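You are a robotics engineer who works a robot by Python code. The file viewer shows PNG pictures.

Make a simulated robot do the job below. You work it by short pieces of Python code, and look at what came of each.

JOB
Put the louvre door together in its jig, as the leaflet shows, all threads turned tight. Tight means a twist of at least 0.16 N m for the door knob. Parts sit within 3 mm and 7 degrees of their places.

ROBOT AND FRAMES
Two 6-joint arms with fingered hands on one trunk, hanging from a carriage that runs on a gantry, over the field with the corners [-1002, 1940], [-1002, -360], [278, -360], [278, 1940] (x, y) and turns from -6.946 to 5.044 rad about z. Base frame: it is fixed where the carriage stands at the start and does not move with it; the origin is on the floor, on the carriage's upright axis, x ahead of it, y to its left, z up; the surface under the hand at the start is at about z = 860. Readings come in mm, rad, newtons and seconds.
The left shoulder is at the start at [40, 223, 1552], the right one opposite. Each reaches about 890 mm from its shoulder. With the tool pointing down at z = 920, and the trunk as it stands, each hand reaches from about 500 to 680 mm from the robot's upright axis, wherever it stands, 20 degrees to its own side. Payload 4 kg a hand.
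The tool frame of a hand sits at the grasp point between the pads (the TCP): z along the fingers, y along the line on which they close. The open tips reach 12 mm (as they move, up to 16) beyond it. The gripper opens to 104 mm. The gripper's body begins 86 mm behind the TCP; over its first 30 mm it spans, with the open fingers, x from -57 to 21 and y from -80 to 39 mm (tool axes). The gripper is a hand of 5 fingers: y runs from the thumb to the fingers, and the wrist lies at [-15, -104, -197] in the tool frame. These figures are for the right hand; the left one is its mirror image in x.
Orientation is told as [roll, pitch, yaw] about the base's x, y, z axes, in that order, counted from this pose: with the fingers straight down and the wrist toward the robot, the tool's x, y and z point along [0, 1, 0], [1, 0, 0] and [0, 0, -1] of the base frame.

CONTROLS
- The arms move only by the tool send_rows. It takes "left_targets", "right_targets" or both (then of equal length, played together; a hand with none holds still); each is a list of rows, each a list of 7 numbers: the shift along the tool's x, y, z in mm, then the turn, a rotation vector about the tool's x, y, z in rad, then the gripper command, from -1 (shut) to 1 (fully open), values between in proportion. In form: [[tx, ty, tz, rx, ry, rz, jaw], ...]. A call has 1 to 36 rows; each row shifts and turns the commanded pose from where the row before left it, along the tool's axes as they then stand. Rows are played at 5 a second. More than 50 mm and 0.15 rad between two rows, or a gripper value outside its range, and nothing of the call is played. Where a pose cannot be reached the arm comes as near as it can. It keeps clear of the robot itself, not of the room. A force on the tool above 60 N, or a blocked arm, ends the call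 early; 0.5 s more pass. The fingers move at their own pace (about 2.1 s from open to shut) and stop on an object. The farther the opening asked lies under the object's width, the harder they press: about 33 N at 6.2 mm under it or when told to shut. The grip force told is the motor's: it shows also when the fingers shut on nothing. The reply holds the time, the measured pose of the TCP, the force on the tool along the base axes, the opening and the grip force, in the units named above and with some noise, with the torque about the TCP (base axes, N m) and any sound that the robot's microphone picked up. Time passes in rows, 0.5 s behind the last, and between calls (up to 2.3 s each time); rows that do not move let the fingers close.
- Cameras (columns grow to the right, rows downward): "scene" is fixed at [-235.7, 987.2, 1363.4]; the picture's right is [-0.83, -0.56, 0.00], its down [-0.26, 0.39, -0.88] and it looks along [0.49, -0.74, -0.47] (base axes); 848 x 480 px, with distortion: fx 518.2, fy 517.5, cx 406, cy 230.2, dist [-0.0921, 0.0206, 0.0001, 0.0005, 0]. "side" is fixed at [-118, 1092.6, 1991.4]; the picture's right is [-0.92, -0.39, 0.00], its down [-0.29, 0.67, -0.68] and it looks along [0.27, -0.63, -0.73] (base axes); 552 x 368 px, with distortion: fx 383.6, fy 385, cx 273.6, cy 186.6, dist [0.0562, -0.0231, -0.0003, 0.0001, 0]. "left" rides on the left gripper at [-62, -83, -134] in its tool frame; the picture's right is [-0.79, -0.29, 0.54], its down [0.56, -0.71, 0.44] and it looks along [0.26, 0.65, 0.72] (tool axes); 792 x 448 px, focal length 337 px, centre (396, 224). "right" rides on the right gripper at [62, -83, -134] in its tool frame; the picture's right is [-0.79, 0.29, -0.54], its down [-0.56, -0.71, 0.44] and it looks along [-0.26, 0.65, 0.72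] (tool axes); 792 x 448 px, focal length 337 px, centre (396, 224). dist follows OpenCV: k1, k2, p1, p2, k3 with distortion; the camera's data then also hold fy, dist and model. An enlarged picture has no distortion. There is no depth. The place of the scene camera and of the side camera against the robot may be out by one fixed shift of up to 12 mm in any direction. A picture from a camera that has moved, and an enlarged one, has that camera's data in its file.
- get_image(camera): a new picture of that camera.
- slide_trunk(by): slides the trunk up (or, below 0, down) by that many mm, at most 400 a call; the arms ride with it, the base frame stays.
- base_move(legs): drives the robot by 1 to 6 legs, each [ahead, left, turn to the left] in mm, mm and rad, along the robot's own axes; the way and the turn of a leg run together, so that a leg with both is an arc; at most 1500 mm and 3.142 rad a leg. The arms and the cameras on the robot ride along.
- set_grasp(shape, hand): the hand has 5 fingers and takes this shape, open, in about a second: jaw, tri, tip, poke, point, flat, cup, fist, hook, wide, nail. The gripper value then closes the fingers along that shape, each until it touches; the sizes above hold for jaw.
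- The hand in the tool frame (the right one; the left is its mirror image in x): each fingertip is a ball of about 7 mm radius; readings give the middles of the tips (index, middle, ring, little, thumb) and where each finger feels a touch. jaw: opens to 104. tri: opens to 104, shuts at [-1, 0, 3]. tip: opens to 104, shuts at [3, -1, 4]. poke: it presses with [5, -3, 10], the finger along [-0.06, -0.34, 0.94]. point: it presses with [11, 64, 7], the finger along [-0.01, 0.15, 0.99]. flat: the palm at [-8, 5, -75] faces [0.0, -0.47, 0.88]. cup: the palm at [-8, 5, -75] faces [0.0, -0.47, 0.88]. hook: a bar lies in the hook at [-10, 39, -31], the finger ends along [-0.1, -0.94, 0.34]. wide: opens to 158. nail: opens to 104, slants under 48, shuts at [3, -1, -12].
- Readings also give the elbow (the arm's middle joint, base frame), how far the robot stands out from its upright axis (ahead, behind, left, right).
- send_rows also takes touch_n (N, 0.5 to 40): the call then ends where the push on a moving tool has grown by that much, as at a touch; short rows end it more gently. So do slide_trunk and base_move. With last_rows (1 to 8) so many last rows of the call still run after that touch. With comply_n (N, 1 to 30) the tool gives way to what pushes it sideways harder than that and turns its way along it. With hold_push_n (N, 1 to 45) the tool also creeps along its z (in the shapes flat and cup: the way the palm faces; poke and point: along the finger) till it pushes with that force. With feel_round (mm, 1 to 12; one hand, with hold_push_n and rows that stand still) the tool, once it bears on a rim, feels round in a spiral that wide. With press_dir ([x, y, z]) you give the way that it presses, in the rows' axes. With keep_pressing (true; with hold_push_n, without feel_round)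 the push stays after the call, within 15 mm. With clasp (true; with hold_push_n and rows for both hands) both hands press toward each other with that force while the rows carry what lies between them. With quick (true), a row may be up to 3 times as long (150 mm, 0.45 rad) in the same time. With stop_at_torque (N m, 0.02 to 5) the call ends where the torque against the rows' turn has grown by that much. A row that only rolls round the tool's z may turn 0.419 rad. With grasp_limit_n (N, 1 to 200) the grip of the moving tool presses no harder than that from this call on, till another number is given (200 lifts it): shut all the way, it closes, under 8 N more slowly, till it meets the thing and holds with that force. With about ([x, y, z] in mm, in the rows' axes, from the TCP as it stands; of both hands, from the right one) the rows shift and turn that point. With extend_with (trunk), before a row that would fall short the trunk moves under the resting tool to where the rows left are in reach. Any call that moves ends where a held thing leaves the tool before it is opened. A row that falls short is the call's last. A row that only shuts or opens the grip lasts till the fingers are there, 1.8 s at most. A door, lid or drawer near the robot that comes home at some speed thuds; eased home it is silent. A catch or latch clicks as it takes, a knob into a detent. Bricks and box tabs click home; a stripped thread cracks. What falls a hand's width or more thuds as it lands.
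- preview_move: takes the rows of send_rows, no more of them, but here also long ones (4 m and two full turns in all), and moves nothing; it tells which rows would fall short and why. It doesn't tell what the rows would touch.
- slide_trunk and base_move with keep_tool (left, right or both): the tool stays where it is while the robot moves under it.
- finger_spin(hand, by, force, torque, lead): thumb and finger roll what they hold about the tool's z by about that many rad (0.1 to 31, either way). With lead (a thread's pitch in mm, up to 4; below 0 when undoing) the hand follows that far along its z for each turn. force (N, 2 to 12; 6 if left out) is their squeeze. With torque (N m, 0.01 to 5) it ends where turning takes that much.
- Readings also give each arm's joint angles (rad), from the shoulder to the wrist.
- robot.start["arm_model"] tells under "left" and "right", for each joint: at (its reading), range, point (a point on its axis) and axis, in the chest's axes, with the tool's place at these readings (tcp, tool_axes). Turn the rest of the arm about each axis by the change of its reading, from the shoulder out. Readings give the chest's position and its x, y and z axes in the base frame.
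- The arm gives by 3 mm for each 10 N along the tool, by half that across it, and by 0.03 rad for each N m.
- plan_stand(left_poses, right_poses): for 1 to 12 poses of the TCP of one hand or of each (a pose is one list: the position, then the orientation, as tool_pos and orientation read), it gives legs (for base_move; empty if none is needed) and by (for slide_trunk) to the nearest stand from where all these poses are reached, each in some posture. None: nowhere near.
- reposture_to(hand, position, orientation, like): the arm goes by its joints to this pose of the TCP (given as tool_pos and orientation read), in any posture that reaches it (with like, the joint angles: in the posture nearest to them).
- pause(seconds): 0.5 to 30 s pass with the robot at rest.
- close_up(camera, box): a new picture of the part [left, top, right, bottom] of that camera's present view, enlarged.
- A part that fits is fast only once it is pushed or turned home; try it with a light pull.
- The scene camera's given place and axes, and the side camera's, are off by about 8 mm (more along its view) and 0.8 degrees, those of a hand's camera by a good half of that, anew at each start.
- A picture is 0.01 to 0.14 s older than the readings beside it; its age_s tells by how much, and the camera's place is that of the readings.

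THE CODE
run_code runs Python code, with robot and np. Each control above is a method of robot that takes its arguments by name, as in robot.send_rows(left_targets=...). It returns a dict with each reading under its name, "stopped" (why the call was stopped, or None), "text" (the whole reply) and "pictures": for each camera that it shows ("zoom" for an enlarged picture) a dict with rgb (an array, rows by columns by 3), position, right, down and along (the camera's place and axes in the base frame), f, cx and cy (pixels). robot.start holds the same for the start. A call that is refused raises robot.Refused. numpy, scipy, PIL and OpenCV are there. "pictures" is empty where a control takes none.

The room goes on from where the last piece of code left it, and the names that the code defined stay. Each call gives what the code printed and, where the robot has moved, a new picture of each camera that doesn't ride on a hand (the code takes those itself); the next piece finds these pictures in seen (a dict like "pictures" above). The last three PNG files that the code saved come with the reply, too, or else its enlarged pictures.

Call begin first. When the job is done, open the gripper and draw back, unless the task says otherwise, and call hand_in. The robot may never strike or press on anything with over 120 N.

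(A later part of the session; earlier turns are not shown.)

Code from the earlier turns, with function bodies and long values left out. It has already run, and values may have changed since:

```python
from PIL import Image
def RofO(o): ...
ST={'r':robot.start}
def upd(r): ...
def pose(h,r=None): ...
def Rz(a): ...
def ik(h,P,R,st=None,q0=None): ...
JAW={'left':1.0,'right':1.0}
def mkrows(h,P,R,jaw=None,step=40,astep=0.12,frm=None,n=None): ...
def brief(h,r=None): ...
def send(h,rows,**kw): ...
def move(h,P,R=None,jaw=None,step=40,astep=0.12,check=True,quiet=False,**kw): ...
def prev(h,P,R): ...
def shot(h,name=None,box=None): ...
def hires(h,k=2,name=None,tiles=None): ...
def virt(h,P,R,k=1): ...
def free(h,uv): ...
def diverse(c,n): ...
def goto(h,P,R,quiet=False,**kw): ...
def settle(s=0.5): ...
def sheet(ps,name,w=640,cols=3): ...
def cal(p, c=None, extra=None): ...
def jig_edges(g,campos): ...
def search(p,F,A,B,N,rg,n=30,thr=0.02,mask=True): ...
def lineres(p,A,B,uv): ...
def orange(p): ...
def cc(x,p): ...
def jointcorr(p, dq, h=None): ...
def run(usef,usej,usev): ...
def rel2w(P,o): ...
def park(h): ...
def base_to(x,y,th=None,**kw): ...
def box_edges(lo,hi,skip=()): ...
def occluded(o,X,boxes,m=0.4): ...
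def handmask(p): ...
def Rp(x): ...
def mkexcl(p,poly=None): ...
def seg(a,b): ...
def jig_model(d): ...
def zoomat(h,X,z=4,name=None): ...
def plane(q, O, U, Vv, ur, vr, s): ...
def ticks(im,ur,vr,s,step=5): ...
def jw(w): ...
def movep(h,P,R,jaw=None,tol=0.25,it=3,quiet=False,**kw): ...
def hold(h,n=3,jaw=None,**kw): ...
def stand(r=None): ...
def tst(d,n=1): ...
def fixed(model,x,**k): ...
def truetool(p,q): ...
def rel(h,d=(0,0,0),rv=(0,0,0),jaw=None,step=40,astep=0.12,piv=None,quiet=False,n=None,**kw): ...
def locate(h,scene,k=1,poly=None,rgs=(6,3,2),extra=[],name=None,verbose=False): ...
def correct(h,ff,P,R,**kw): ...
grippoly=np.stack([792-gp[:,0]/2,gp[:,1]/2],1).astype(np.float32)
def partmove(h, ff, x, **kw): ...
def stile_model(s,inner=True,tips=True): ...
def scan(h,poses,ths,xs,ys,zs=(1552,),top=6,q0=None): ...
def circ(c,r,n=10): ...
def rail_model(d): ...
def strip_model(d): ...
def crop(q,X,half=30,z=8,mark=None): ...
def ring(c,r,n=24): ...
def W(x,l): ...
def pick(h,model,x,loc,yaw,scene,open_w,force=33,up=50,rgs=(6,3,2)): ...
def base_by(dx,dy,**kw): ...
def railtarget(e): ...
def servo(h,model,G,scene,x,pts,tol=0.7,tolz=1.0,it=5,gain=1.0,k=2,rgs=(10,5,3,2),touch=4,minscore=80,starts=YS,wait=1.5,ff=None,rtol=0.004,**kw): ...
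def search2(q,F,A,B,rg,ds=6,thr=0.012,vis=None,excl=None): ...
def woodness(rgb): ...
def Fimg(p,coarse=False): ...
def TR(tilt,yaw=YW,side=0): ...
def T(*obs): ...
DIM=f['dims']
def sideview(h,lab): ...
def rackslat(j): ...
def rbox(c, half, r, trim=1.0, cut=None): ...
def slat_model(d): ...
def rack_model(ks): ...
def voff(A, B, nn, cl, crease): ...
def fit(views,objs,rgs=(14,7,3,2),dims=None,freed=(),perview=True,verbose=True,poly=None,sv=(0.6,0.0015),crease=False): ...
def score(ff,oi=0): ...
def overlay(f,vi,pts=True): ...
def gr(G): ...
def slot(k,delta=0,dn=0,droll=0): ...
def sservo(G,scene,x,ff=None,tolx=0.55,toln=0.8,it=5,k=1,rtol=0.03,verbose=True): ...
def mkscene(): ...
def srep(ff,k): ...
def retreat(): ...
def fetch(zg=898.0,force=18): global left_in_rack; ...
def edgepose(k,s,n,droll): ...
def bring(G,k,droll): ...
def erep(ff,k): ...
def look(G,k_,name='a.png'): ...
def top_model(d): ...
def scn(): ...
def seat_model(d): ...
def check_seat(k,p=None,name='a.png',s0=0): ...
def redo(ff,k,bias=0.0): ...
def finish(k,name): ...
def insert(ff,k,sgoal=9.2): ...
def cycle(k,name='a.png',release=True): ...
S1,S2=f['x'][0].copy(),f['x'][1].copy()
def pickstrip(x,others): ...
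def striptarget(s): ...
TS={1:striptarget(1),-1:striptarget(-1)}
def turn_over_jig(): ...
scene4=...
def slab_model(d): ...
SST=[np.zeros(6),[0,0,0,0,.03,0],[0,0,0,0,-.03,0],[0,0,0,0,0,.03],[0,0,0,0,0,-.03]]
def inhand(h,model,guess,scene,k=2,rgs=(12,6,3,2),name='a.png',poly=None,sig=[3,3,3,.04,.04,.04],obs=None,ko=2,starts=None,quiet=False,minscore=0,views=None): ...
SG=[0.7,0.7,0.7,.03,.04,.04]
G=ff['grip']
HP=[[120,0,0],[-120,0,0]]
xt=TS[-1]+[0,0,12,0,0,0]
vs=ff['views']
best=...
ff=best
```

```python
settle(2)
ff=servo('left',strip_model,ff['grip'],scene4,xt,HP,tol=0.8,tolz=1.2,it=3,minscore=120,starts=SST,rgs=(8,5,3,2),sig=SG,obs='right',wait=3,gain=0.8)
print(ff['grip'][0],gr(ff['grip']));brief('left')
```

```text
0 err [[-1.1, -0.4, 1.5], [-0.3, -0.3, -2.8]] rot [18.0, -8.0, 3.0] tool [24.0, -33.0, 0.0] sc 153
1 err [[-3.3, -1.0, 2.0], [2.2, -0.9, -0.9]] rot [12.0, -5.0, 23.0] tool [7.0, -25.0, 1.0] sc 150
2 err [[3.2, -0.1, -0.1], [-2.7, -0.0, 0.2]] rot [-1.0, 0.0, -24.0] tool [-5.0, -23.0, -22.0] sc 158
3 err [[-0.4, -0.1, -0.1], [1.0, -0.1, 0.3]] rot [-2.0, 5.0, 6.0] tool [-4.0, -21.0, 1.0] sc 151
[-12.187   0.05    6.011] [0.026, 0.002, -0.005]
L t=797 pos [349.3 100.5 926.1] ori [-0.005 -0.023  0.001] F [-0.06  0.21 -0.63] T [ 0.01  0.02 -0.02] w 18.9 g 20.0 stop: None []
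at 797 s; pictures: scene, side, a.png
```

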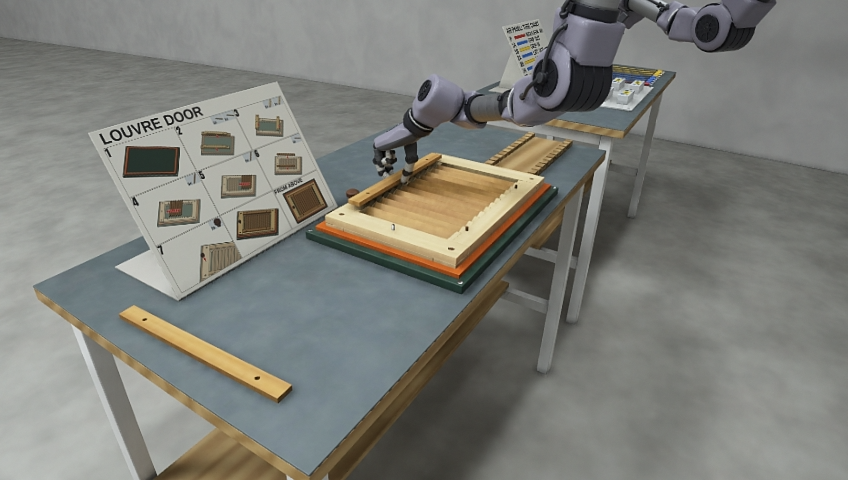

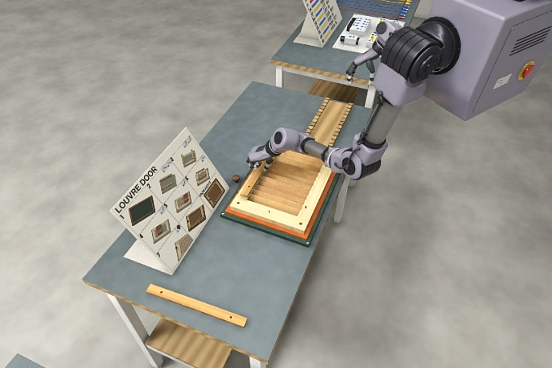

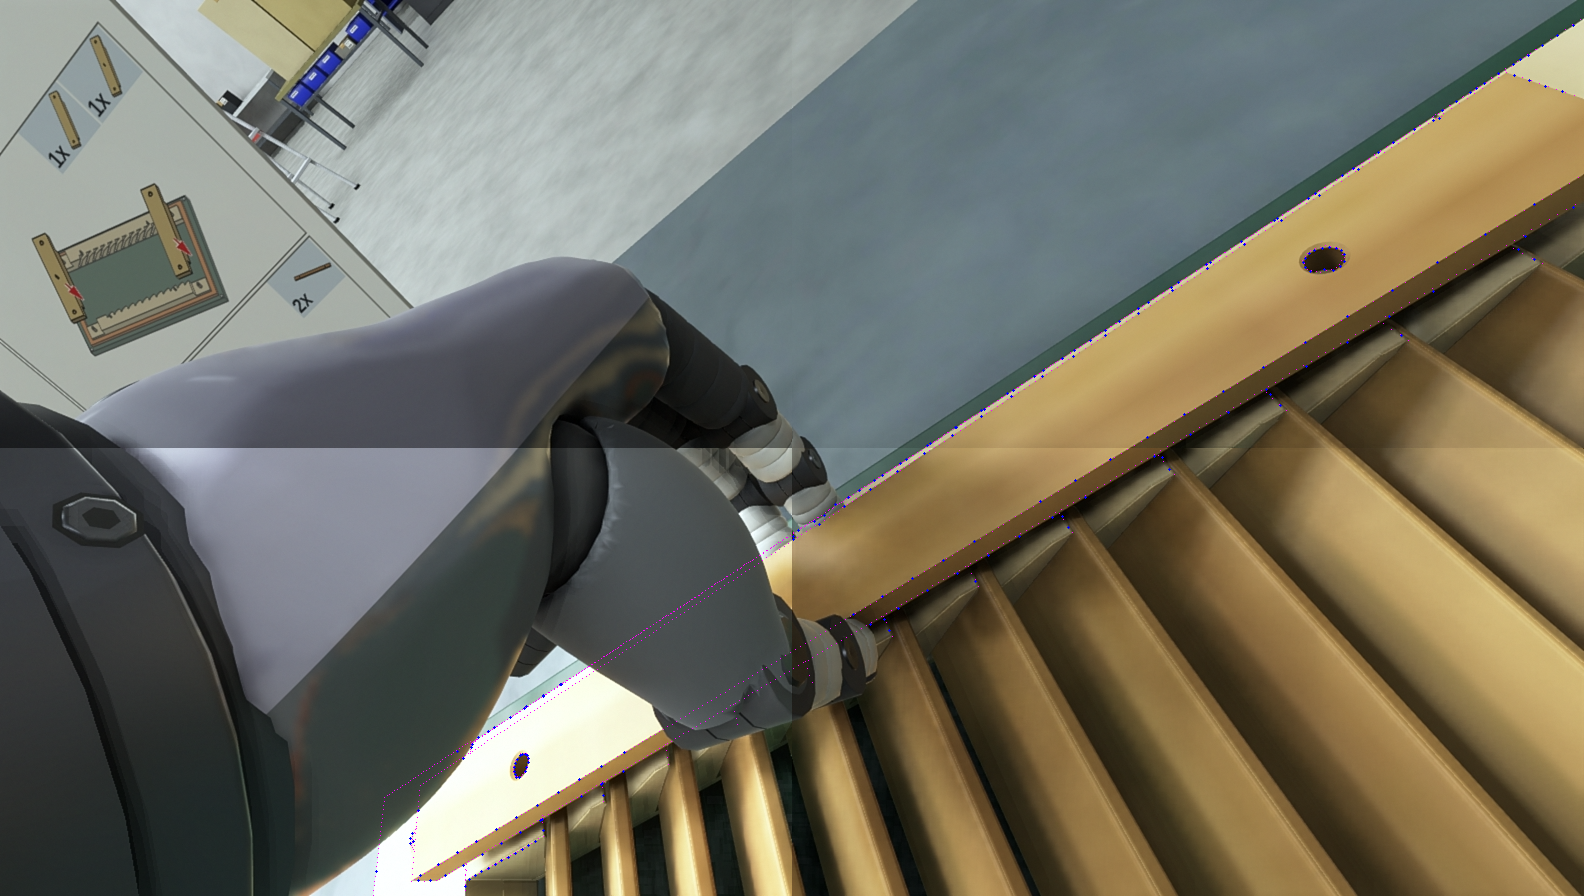

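```python
r=rel('left',[0,0,-9],step=0.8,touch_n=3);settle(1.5);brief('left')
def serr(ff,x):
    x0=ff['x'][0];return [ (W(x0,p)-W(x,p)).round(1).tolist() for p in HP]
ff=inhand('left',strip_model,ff['grip'],scene4,sig=SG,obs='right',starts=SST,minscore=150,rgs=(8,5,3,2))
print(serr(ff,TS[-1]),gr(ff['grip']))
Image.fromarray(overlay(ff,1,False)[:300,100:700]).resize((1500,750)).save('b.png')
```

```text
L t=800 pos [351.3 100.2 918.3] ori [-0.005 -0.025 -0.001] F [-0.7  0.   1.2] T [-0.01 -0.07 -0.06] w 19.0 g 20.3 stop: stopped in row 12 (left hand): the force on the tool changed by as much as was asked; the commanded pose now lies on the row's line, as far along as the tool got []
L t=802 pos [351.4 100.4 919.7] ori [-0.005 -0.023 -0.001] F [0.08 0.47 0.28] T [-0.01 -0.02 -0.01] w 19.0 g 19.7 stop: None []
part [347.75  88.73 911.64] [-0.0077, 0.0081, 1.5743] good [149, 54, 82, 120, 12, 202, 0] in tool [-12.55  -0.07   5.74] tool [347.7 101.3 917.3] [-0.0033, -0.0262, 0.001]
[[-0.7, -0.3, 4.5], [0.3, -0.3, 6.5]] [0.019, -0.005, -0.003]
at 802 s; pictures: scene, side, a.png, b.png
```

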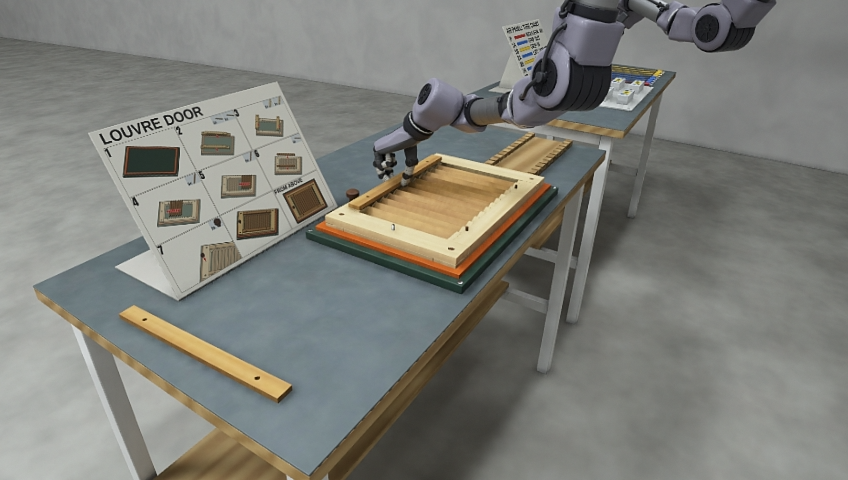

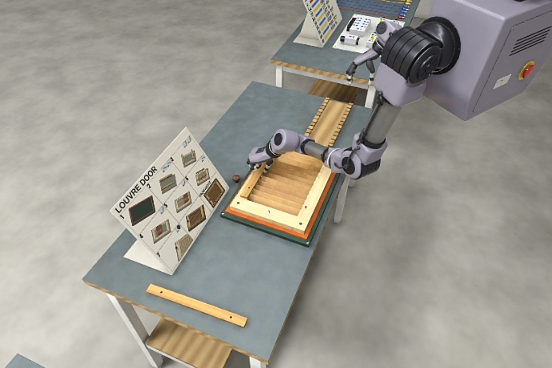

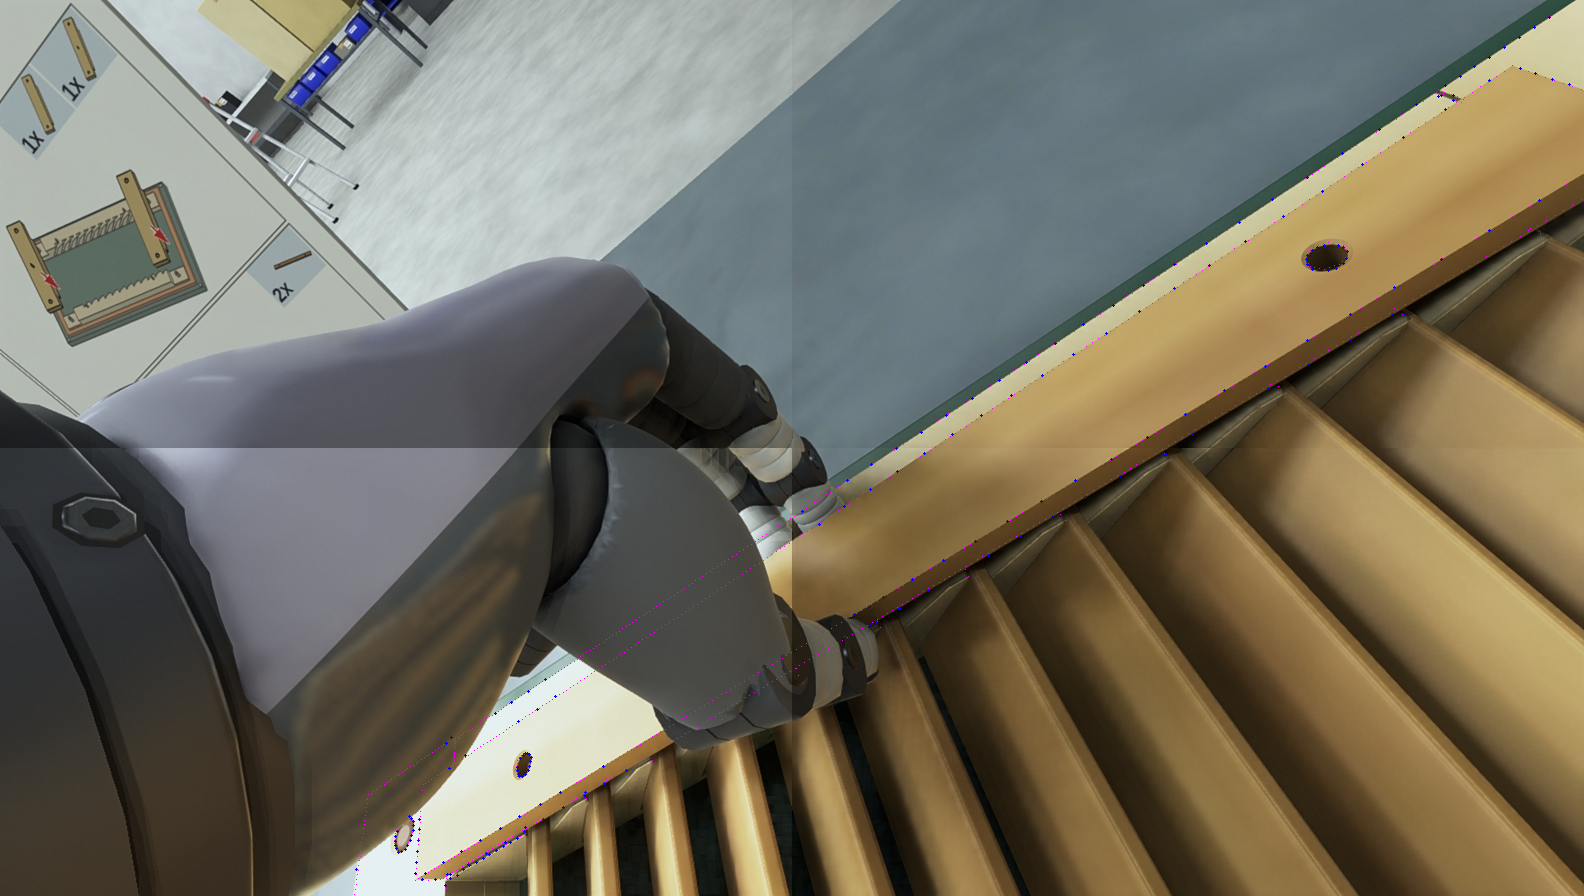

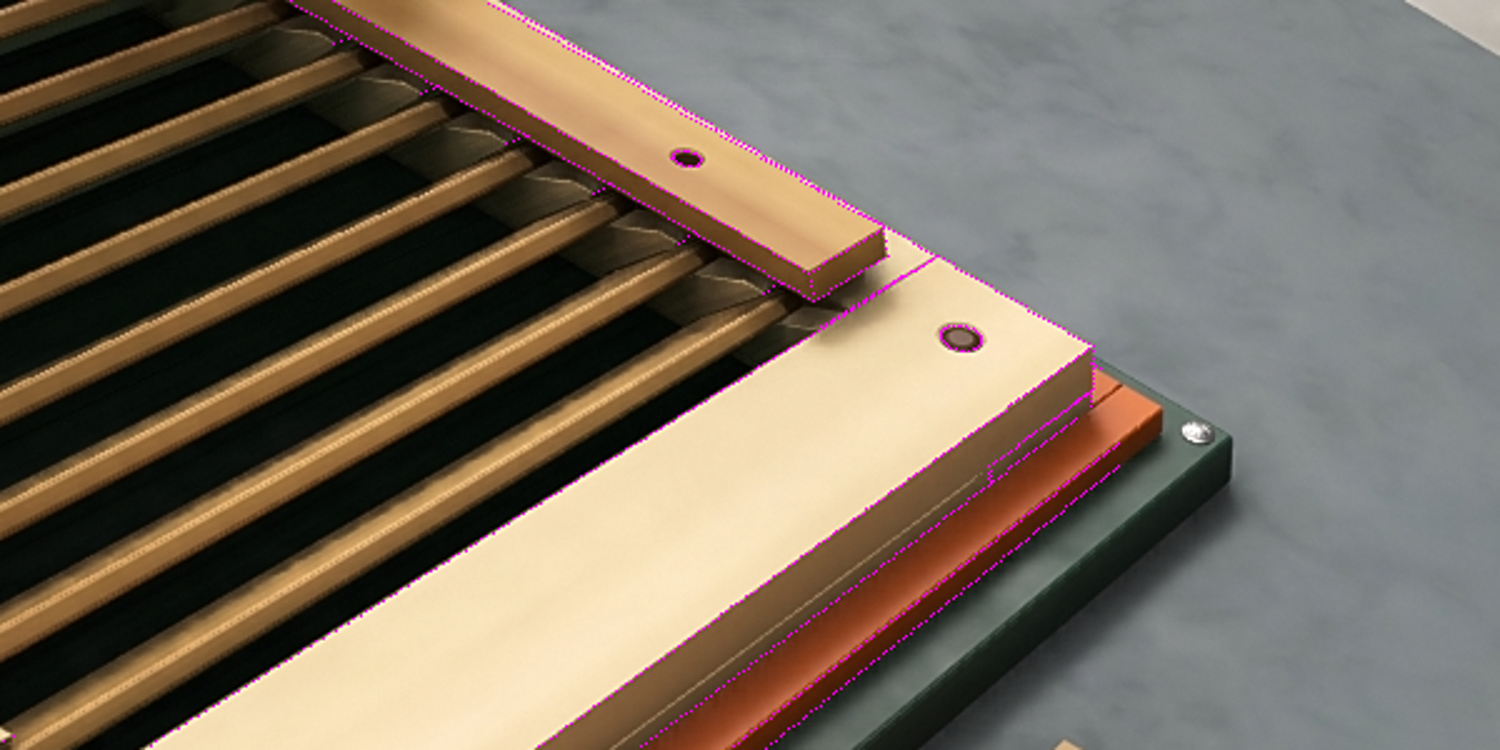

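```python
r=rel('left',[0,0,-3],step=0.6,touch_n=4);settle(0.5);brief('left');print(ST['r'].get('left_touch'))
rel('left',[0,0,0.7],n=2)
hold('left',2,jaw=jw(30));hold('left',2,jaw=jw(42));brief('left')
rel('left',[0,0,30],step=6);settle(1)
def stripfit(x,others,obs='right',name='a.png',sig=[2,2,4,.03,.03,.02]):
    vs=[hires('left',2)]+([hires(obs,2)] if obs else [])
    best=None
    for dz in(0,3,6):
        f=fit(vs,[dict(model=strip_model,x=np.array(x)+[0,0,dz,0,0,0],free=np.ones(6),sig=sig,ds=4,wood=False)]+others,dims=DIM,rgs=(8,5,3,2),verbose=False,sv=(1.2,0.002),poly=grippoly)
        f['score']=score(f)
        if best is None or f['score']>best['score']: best=f
    f=best;f['views']=vs;f['tool']=truetool(vs[0],f['Q'][0]);print('strip',f['x'][0].round(3).tolist(),f['score'],serr(f,x))
    Image.fromarray(overlay(f,0,False)).save(name)
    return f
fs=stripfit(TS[-1],scene4)
Image.fromarray(overlay(fs,1,False)[:300,100:700]).resize((1500,750)).save('b.png')
```

```text
L t=803 pos [351.8 100.3 919.5] ori [-0.005 -0.025 -0.001] F [-0.1 -0.6  0.1] T [-0.03 -0.01 -0.03] w 19.3 g 20.0 stop: stopped in row 5 (left hand): the force on the tool changed by as much as was asked; the commanded pose now lies on the row's line, as far along as the tool got []
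L t=804 pos [351.8 100.3 919.5] ori [-0.005 -0.023 -0.001] F [ 0.02 -0.19  0.44] T [-0.02 -0.03 -0.04] w 19.3 g 20.1 stop: None []
[[-7.4, 12.6, 5.3], [10.1, 11.7, 4.0], None, None, [0.0, -16.5, 2.9]]
L t=804 pos [351.8 100.3 919.5] ori [-0.005 -0.025 -0.001] F [0.2 0.3 0.3] T [ 0.   -0.03 -0.04] w 19.3 g 20.2 stop: None []
L t=806 pos [351.8 100.3 919.5] ori [-0.005 -0.023  0.001] F [ 0.15 -0.04  0.09] T [ 0.03 -0.01  0.02] w 41.4 g 0.0 stop: None []
L t=808 pos [348.3 101.5 948.6] ori [-0.005 -0.025  0.001] F [-0.3  0.6 -0.2] T [-0.02  0.02  0.02] w 41.5 g 0.0 stop: None []
strip [347.787, 88.821, 907.349, -0.005, -0.002, 1.572] 195 [[-0.4, -0.2, 1.4], [-0.0, -0.2, 1.0]]
at 809 s; pictures: scene, side, a.png, b.png
```

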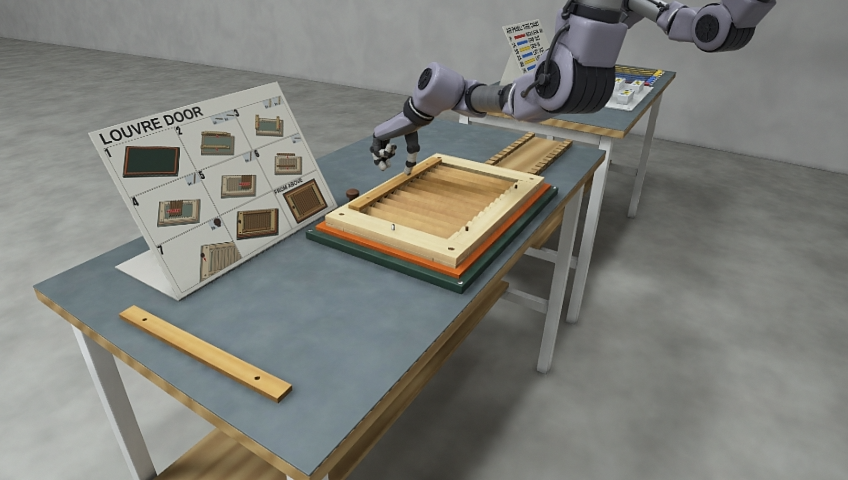

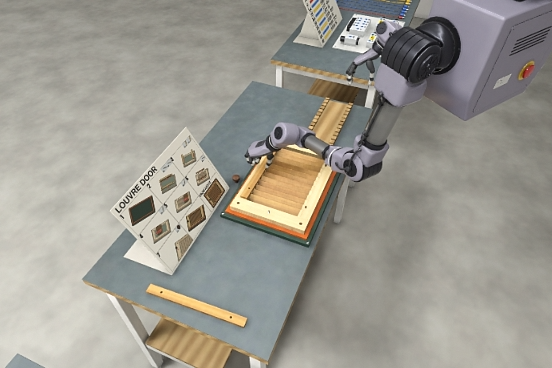

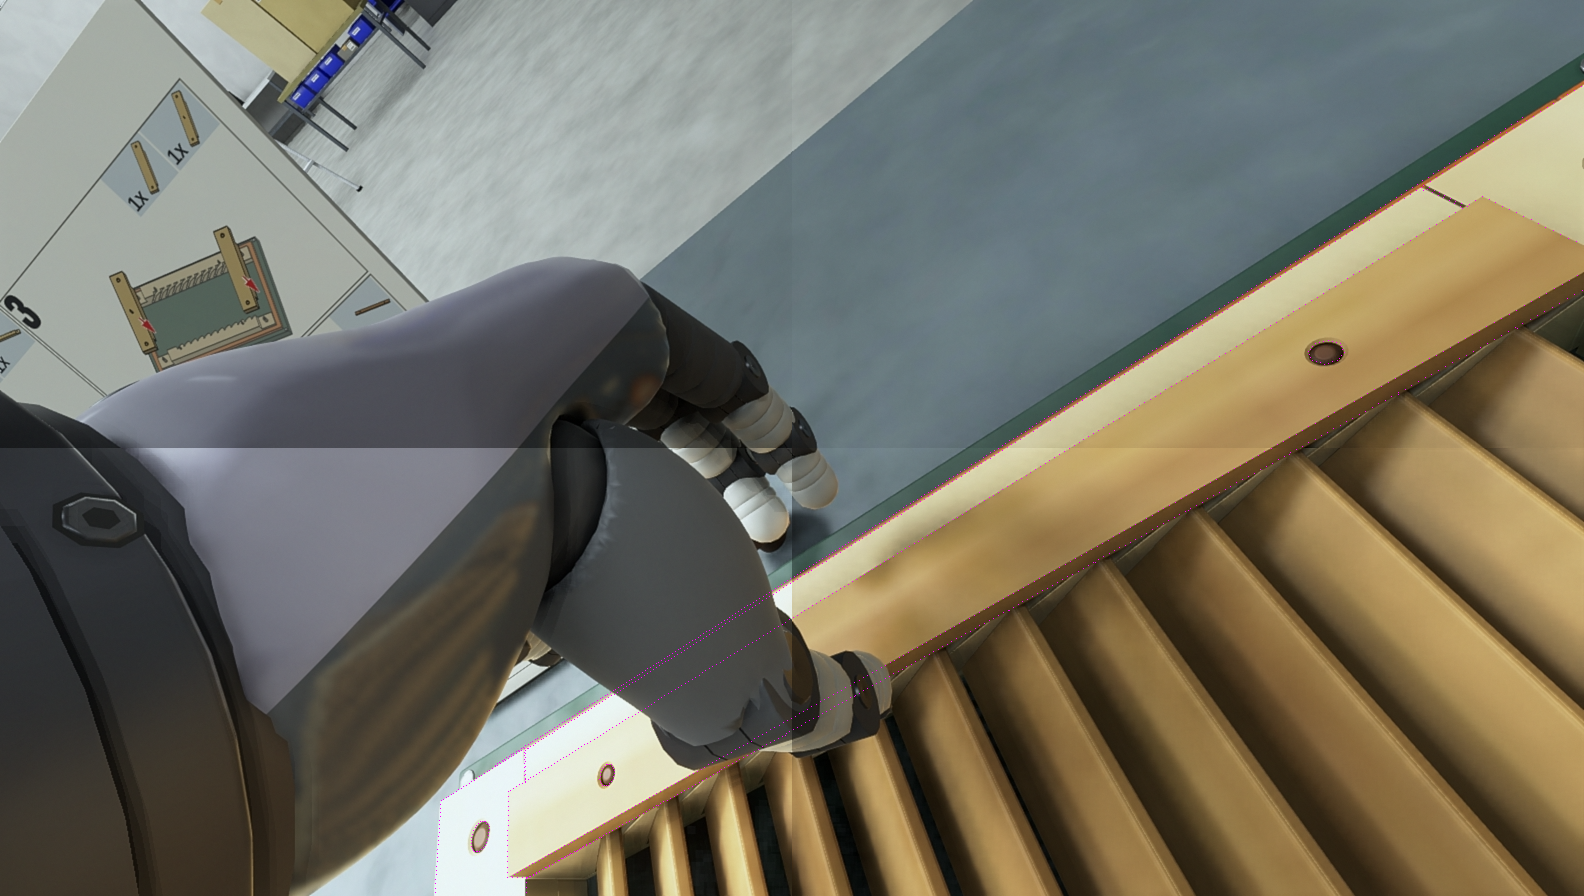

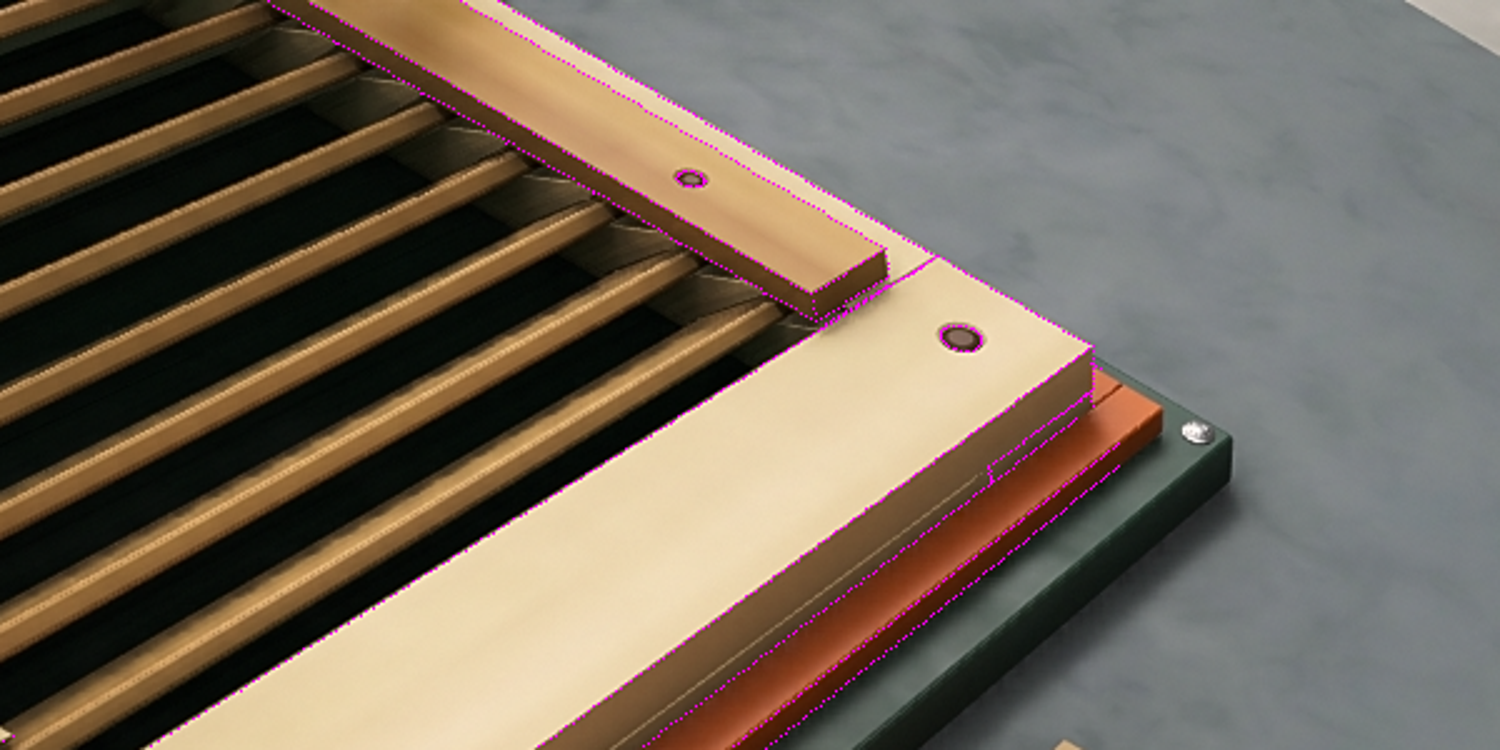

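```python
def press(h,X,R,F=25,ztop=None,lift=25):
    X=np.array(X,float)
    assert goto(h,X+[0,0,12+lift],R,jaw=-1,quiet=True) is not None
    r=move(h,X+[0,0,19],R,step=6,touch_n=3,quiet=True)
    r=rel(h,[0,0,-10],step=0.8,touch_n=2.5,quiet=True);settle(.5);z0=pose(h)[0][2];print('touch z',z0,ST['r'][h+'_force'] if h+'_force' in ST['r'] else '')
    r=rel(h,[0,0,-F*0.3-5],step=0.6,touch_n=F,quiet=True);brief(h,r);print(' sound',r.get('sound'),r['text'][-300:] if 'click' in r['text'] or 'crack' in r['text'] else '')
    hold(h,3);brief(h)
    move(h,X+[0,0,12+lift],R,step=5,quiet=True)
print(list(ST['r'].keys()))
hold('left',1,jaw=-1,grasp_limit_n=20);brief('left');print(ST['r']['left_fingertips'])
R0=RofO([0,0,0])
for s in(1,-1):
    print(prev('left',W(TS[-1],[s*112,0,8])+[2,-1,37],R0).split('\n')[0])
```

```text
['stopped', 'text', 'time', 'left_tool_pos', 'left_orientation', 'left_wrist_force', 'left_mean force', 'left_ft_torque', 'left_width', 'left_grasp_force', 'left_shape', 'left_fingertips', 'left_joint angles', 'left_elbow', 'right_tool_pos', 'right_orientation', 'right_wrist_force', 'right_mean force', 'right_ft_torque', 'right_width', 'right_grasp_force', 'right_shape', 'right_fingertips', 'right_joint angles', 'right_elbow', 'trunk travel left (down, up)', 'robot x, y, heading', 'stands out', 'chest position', 'chest axes', 'pictures']
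L t=811 pos [348.4 101.2 948.4] ori [-0.005 -0.023  0.001] F [ 0.02  0.   -0.02] T [ 0.02  0.   -0.01] w 0.1 g 11.9 stop: None []
[[-5.8, 4.8, 4.1], [9.4, 3.0, 4.7], [26.2, -7.0, -54.7], [42.2, -9.4, -61.9], [-0.2, -7.3, 3.0]]
every row is in reach
every row is in reach
at 811 s; pictures: scene, side
```

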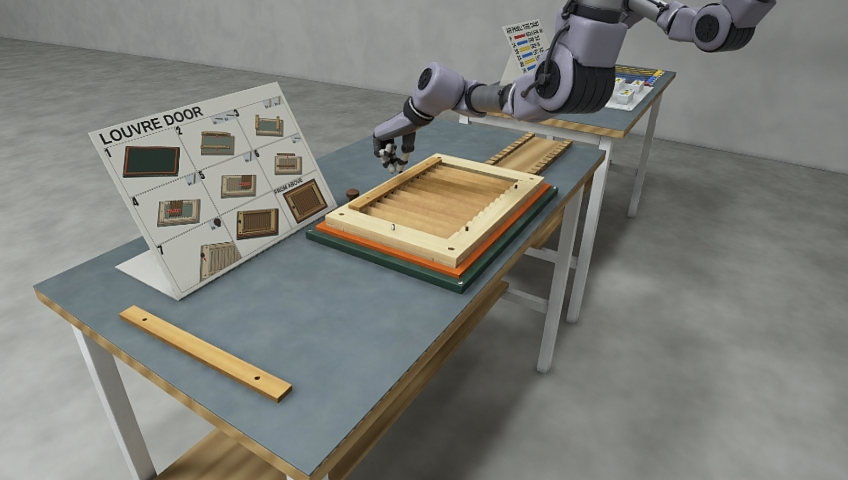

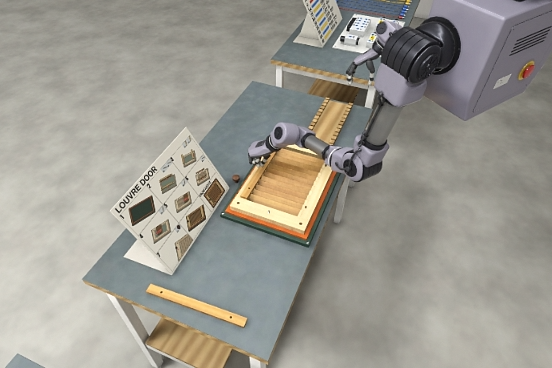

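```python
for s in(1,-1):
    press('left',W(TS[-1],[s*116,0,8])+[1.5,-1,1],R0,25)
goto('left',[348,101,960],R0,jaw=jw(42));settle(1)
fs=stripfit(TS[-1],scene4)
Image.fromarray(overlay(fs,1,False)[:300,100:700]).resize((1500,750)).save('b.png')
```

```text
touch z 928.1 
L t=820 pos [350.7 202.7 927.3] ori [ 0.001 -0.003 -0.003] F [1.4 0.  2.2] T [-0.04  0.01  0.01] w 0.1 g 20.1 stop: stopped in row 19 (left hand): the force on the tool changed by as much as was asked; the commanded pose now lies on the row's line, as far along as the tool got []
 sound None 
L t=821 pos [349.4 204.1 927.9] ori [ 0.    -0.003 -0.003] F [ 0.39 -0.34  2.6 ] T [-0.06 -0.01  0.02] w 0.1 g 19.8 stop: None []
touch z 928.1 
L t=833 pos [352.3 -29.3 926. ] ori [-0.005  0.004 -0.003] F [-1.2  0.5  2.7] T [-0.04  0.03 -0.03] w 0.1 g 20.4 stop: stopped in row 20 (left hand): the force on the tool changed by as much as was asked; the commanded pose now lies on the row's line, as far along as the tool got []
 sound None 
L t=834 pos [350.7 -28.5 928.6] ori [-0.005  0.004 -0.001] F [ 0.   -0.94  2.46] T [-0.05 -0.02 -0.01] w 0.1 g 20.0 stop: None []
L t=837 pos [346.5 100.8 961.4] ori [ 0.    -0.004 -0.001] F [-0.2  0.3  0.2] T [0. 0. 0.] w 40.0 g 0.1 stop: None []
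strip [347.971, 88.865, 907.319, -0.004, -0.001, 1.572] 215 [[-0.2, -0.1, 1.3], [0.2, -0.1, 1.0]]
at 838 s; pictures: scene, side, a.png, b.png
```

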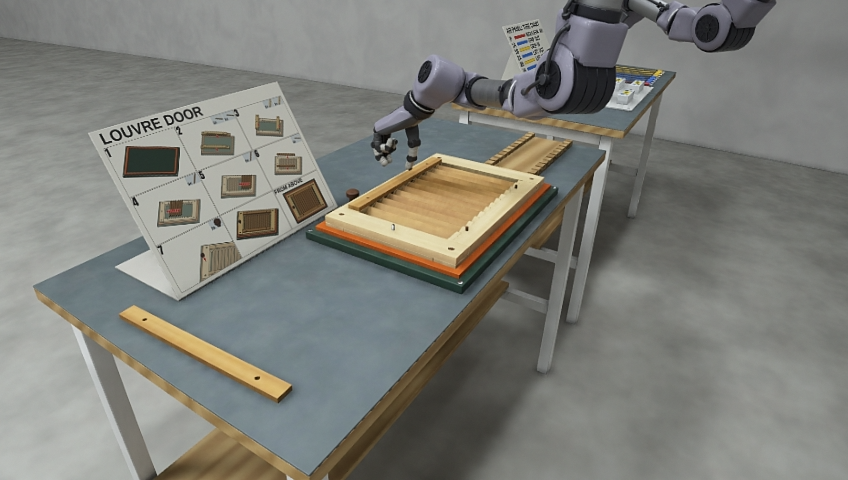

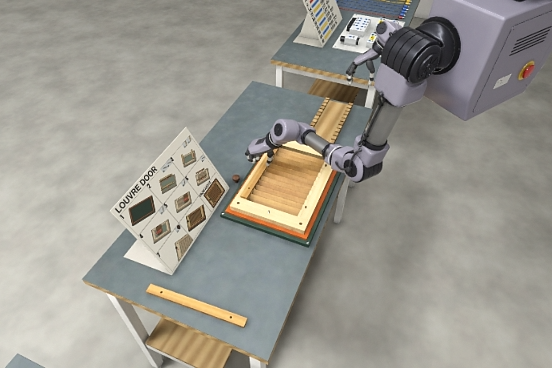

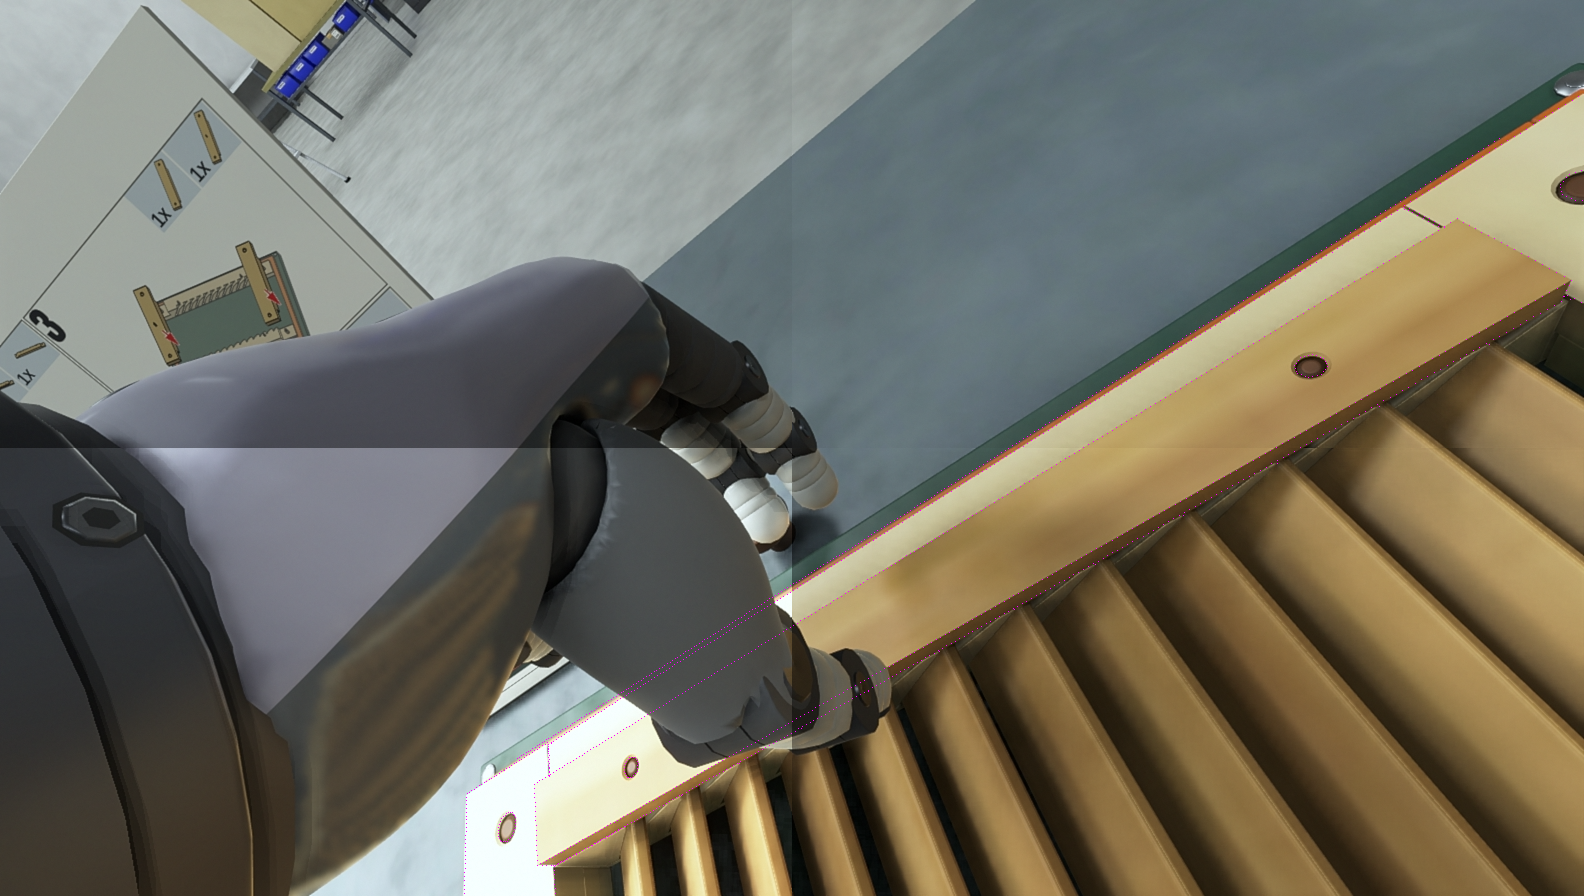

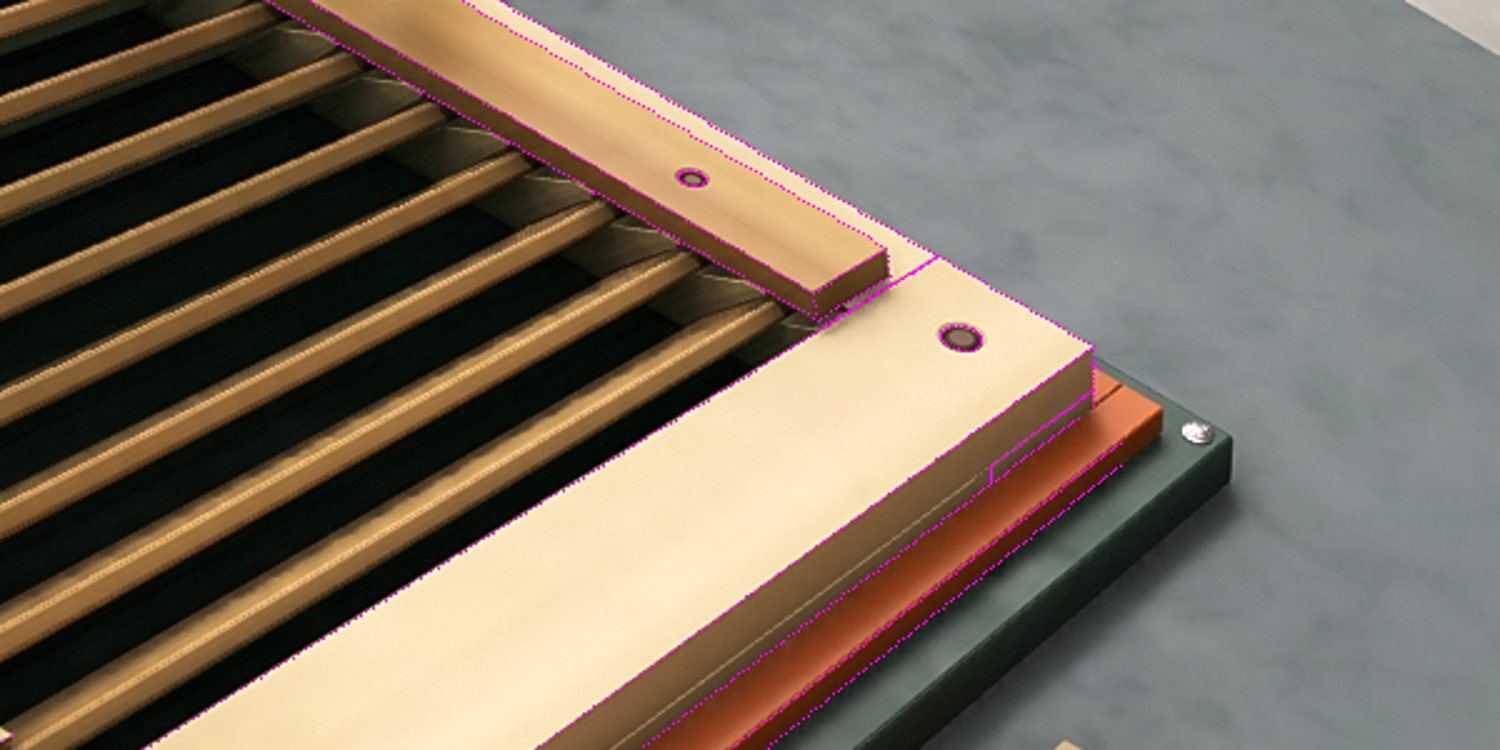

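```python
z1=zoomat('right',W(TS[-1],[-160,10,2]),6,'a.png')
z2=zoomat('left',W(TS[-1],[-130,14,0]),5,'b.png')
z3=zoomat('left',W(TS[-1],[-60,14,0]),5,'c.png')
```

```text
at 838 s; pictures: a.png, b.png, c.png
```

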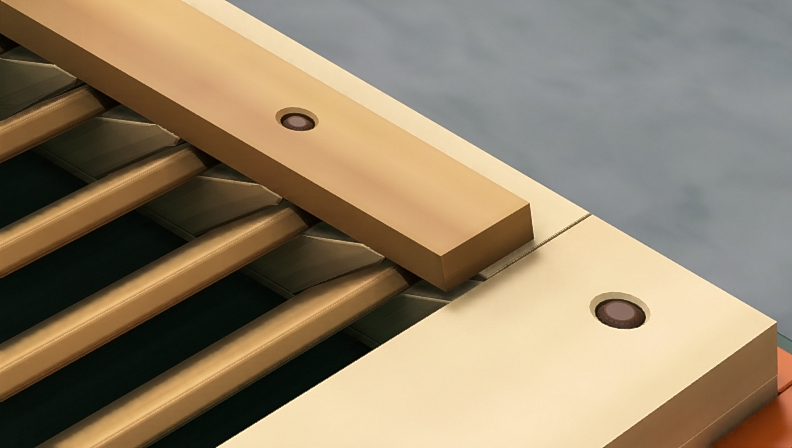

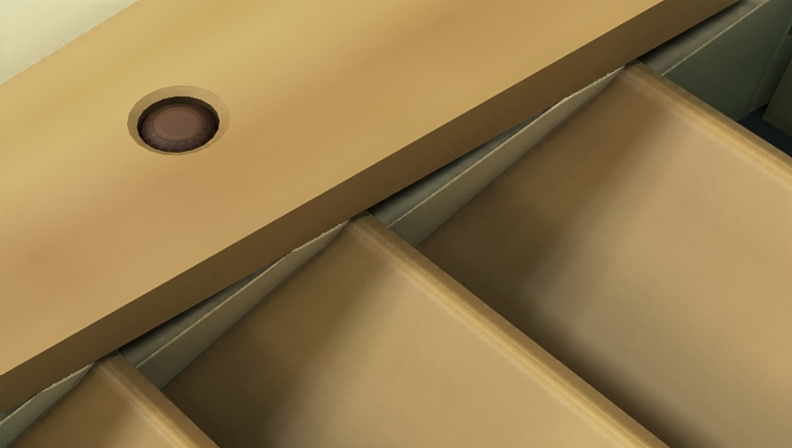

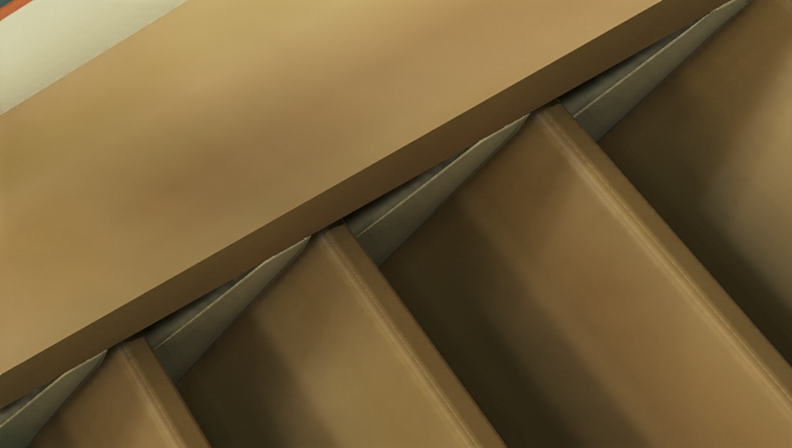

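```python
XS1=fs['x'][0].copy()
park('right')
goto('left',[300,100,1010],R0)
Rg=Rz(S2[5])@TR(-0.02)
for st in [(-329,586),(-300,600),(-280,640),(-260,660)]:
    print(st,[np.round(ik('left',[310,676,z],Rg,[*st,1552,-0.6],q0=q)[1:],2).tolist() for z in (868,960) for q in [None]], [np.round(ik('left',[280,660,960],Rz(a)@Rg,[*st,1552,-0.6])[1:],2).tolist() for a in(0.5,1.0,1.52)])
print(S2)
```

```text
R t=840 pos [  -8.4 -499.2 1324.2] ori [-0.004 -0.305 -0.595] F [-0.3  0.7  0. ] T [-0.02 -0.02  0.01] w 64.5 g 0.1 stop: None []
L t=841 pos [ 301.2  100.2 1008.5] ori [-0.003  0.001  0.008] F [ 0.  -0.3 -0.1] T [-0.04  0.01  0.01] w 40.0 g 0.0 stop: None []
(-329, 586) [[21.98, 0.33], [0.0, 0.82]] [[0.0, 0.85], [0.0, 0.72], [0.0, 0.58]]
(-300, 600) [[4.19, 0.33], [0.0, 0.84]] [[0.0, 0.81], [0.0, 0.66], [0.0, 0.52]]
(-280, 640) [[0.0, 0.64], [0.0, 0.82]] [[0.0, 0.69], [0.0, 0.55], [0.0, 0.41]]
(-260, 660) [[0.0, 0.69], [0.0, 0.77]] [[0.0, 0.62], [0.0, 0.47], [0.0, 0.34]]
[310.052 675.945 860.032   0.      0.      0.051]
at 841 s; pictures: scene, side
```

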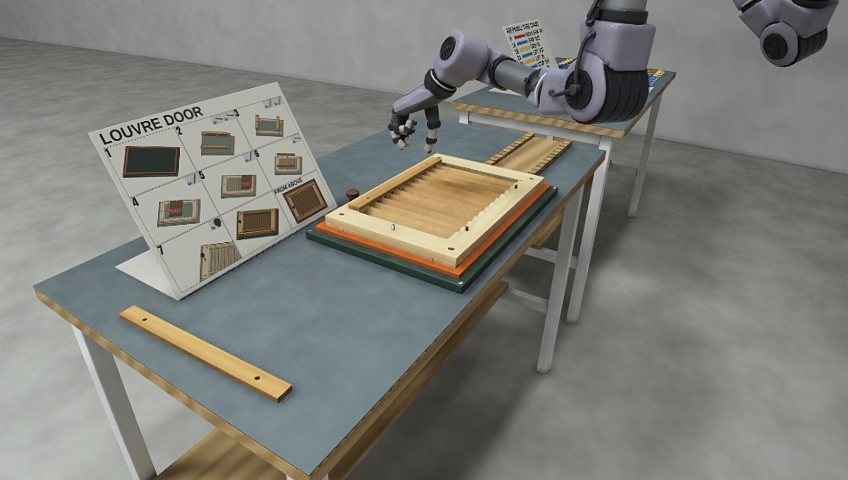

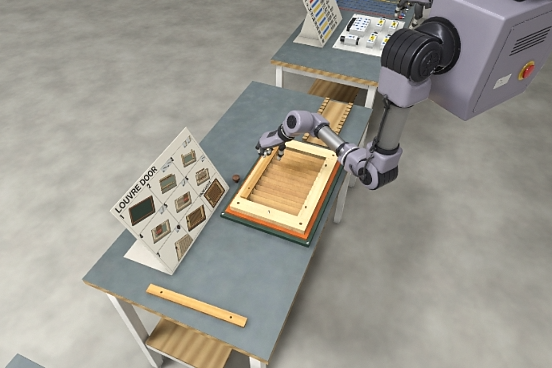

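```python
print(ST['r']['stands out'])
print(np.round(ik('left',[310,676,866],Rg,[-280,625,1552,-0.6])[1:],2))
base_to(-280,625,-0.6);brief('left');print(ST['r']['left_elbow'])
goto('left',[305,670,980],Rg,astep=0.1);print(ST['r']['left_elbow'])
upd(robot.set_grasp(shape='nail',hand='left'));JAW['left']=1.0
for w in(60,48,42,38,32,26):
    hold('left',2,jaw=jw(w));print(w,ST['r']['left_width'],ST['r']['left_fingertips'])
hold('left',2,jaw=jw(38));print(ST['r']['left_width'],ST['r']['left_fingertips'])
p=hires('left',2,'a.png')
```

```text
[579.0, 94.0, 403.0, 418.0]
[0.   0.62]
stand [-273.7   628.3  1552.4    -0.61] None
L t=844 pos [ 280.6  654.1 1008.9] ori [-0.005  0.002 -0.004] F [-0.1  1.1  0.3] T [-0.02  0.    0.02] w 40.0 g 0.0 stop: None []
[-109.9, 802.3, 1207.5]
L t=848 pos [304.7 670.4 981.6] ori [ 0.004 -0.015 -1.522] F [ 0.  -0.1 -0.2] T [0.04 0.04 0.01] w 40.0 g 0.1 stop: None []
[16.5, 882.7, 1246.2]
60 59.8 [[-9.5, 35.8, -4.2], [9.8, -2.9, -46.8], [26.4, -7.4, -54.8], [41.7, -10.6, -62.0], [-0.3, -37.3, -5.4]]
48 45.8 [[-8.8, 29.0, -12.1], [9.5, -4.2, -46.7], [26.4, -7.4, -54.8], [41.7, -10.6, -62.0], [-1.3, -31.5, -12.5]]
42 40.4 [[-7.7, 26.8, -12.4], [9.5, -4.2, -46.7], [26.4, -7.4, -54.8], [41.8, -10.4, -60.8], [-0.9, -28.1, -12.8]]
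38 38.2 [[-7.4, 24.4, -12.4], [9.5, -4.2, -46.7], [26.4, -7.4, -54.8], [41.8, -10.4, -62.3], [0.2, -26.5, -12.8]]
32 31.9 [[-7.6, 20.5, -12.9], [9.5, -4.2, -46.7], [26.4, -7.4, -54.8], [41.8, -10.4, -62.3], [-0.6, -23.2, -13.7]]
26 25.4 [[-8.0, 19.7, -12.3], [9.5, -4.2, -46.7], [26.5, -7.2, -55.2], [41.8, -10.4, -62.3], [0.0, -21.5, -12.2]]
37.3 [[-7.9, 25.5, -10.8], [9.5, -4.2, -46.7], [26.5, -7.2, -55.2], [41.8, -10.4, -62.3], [0.0, -27.5, -13.2]]
at 857 s; pictures: scene, side, a.png
```

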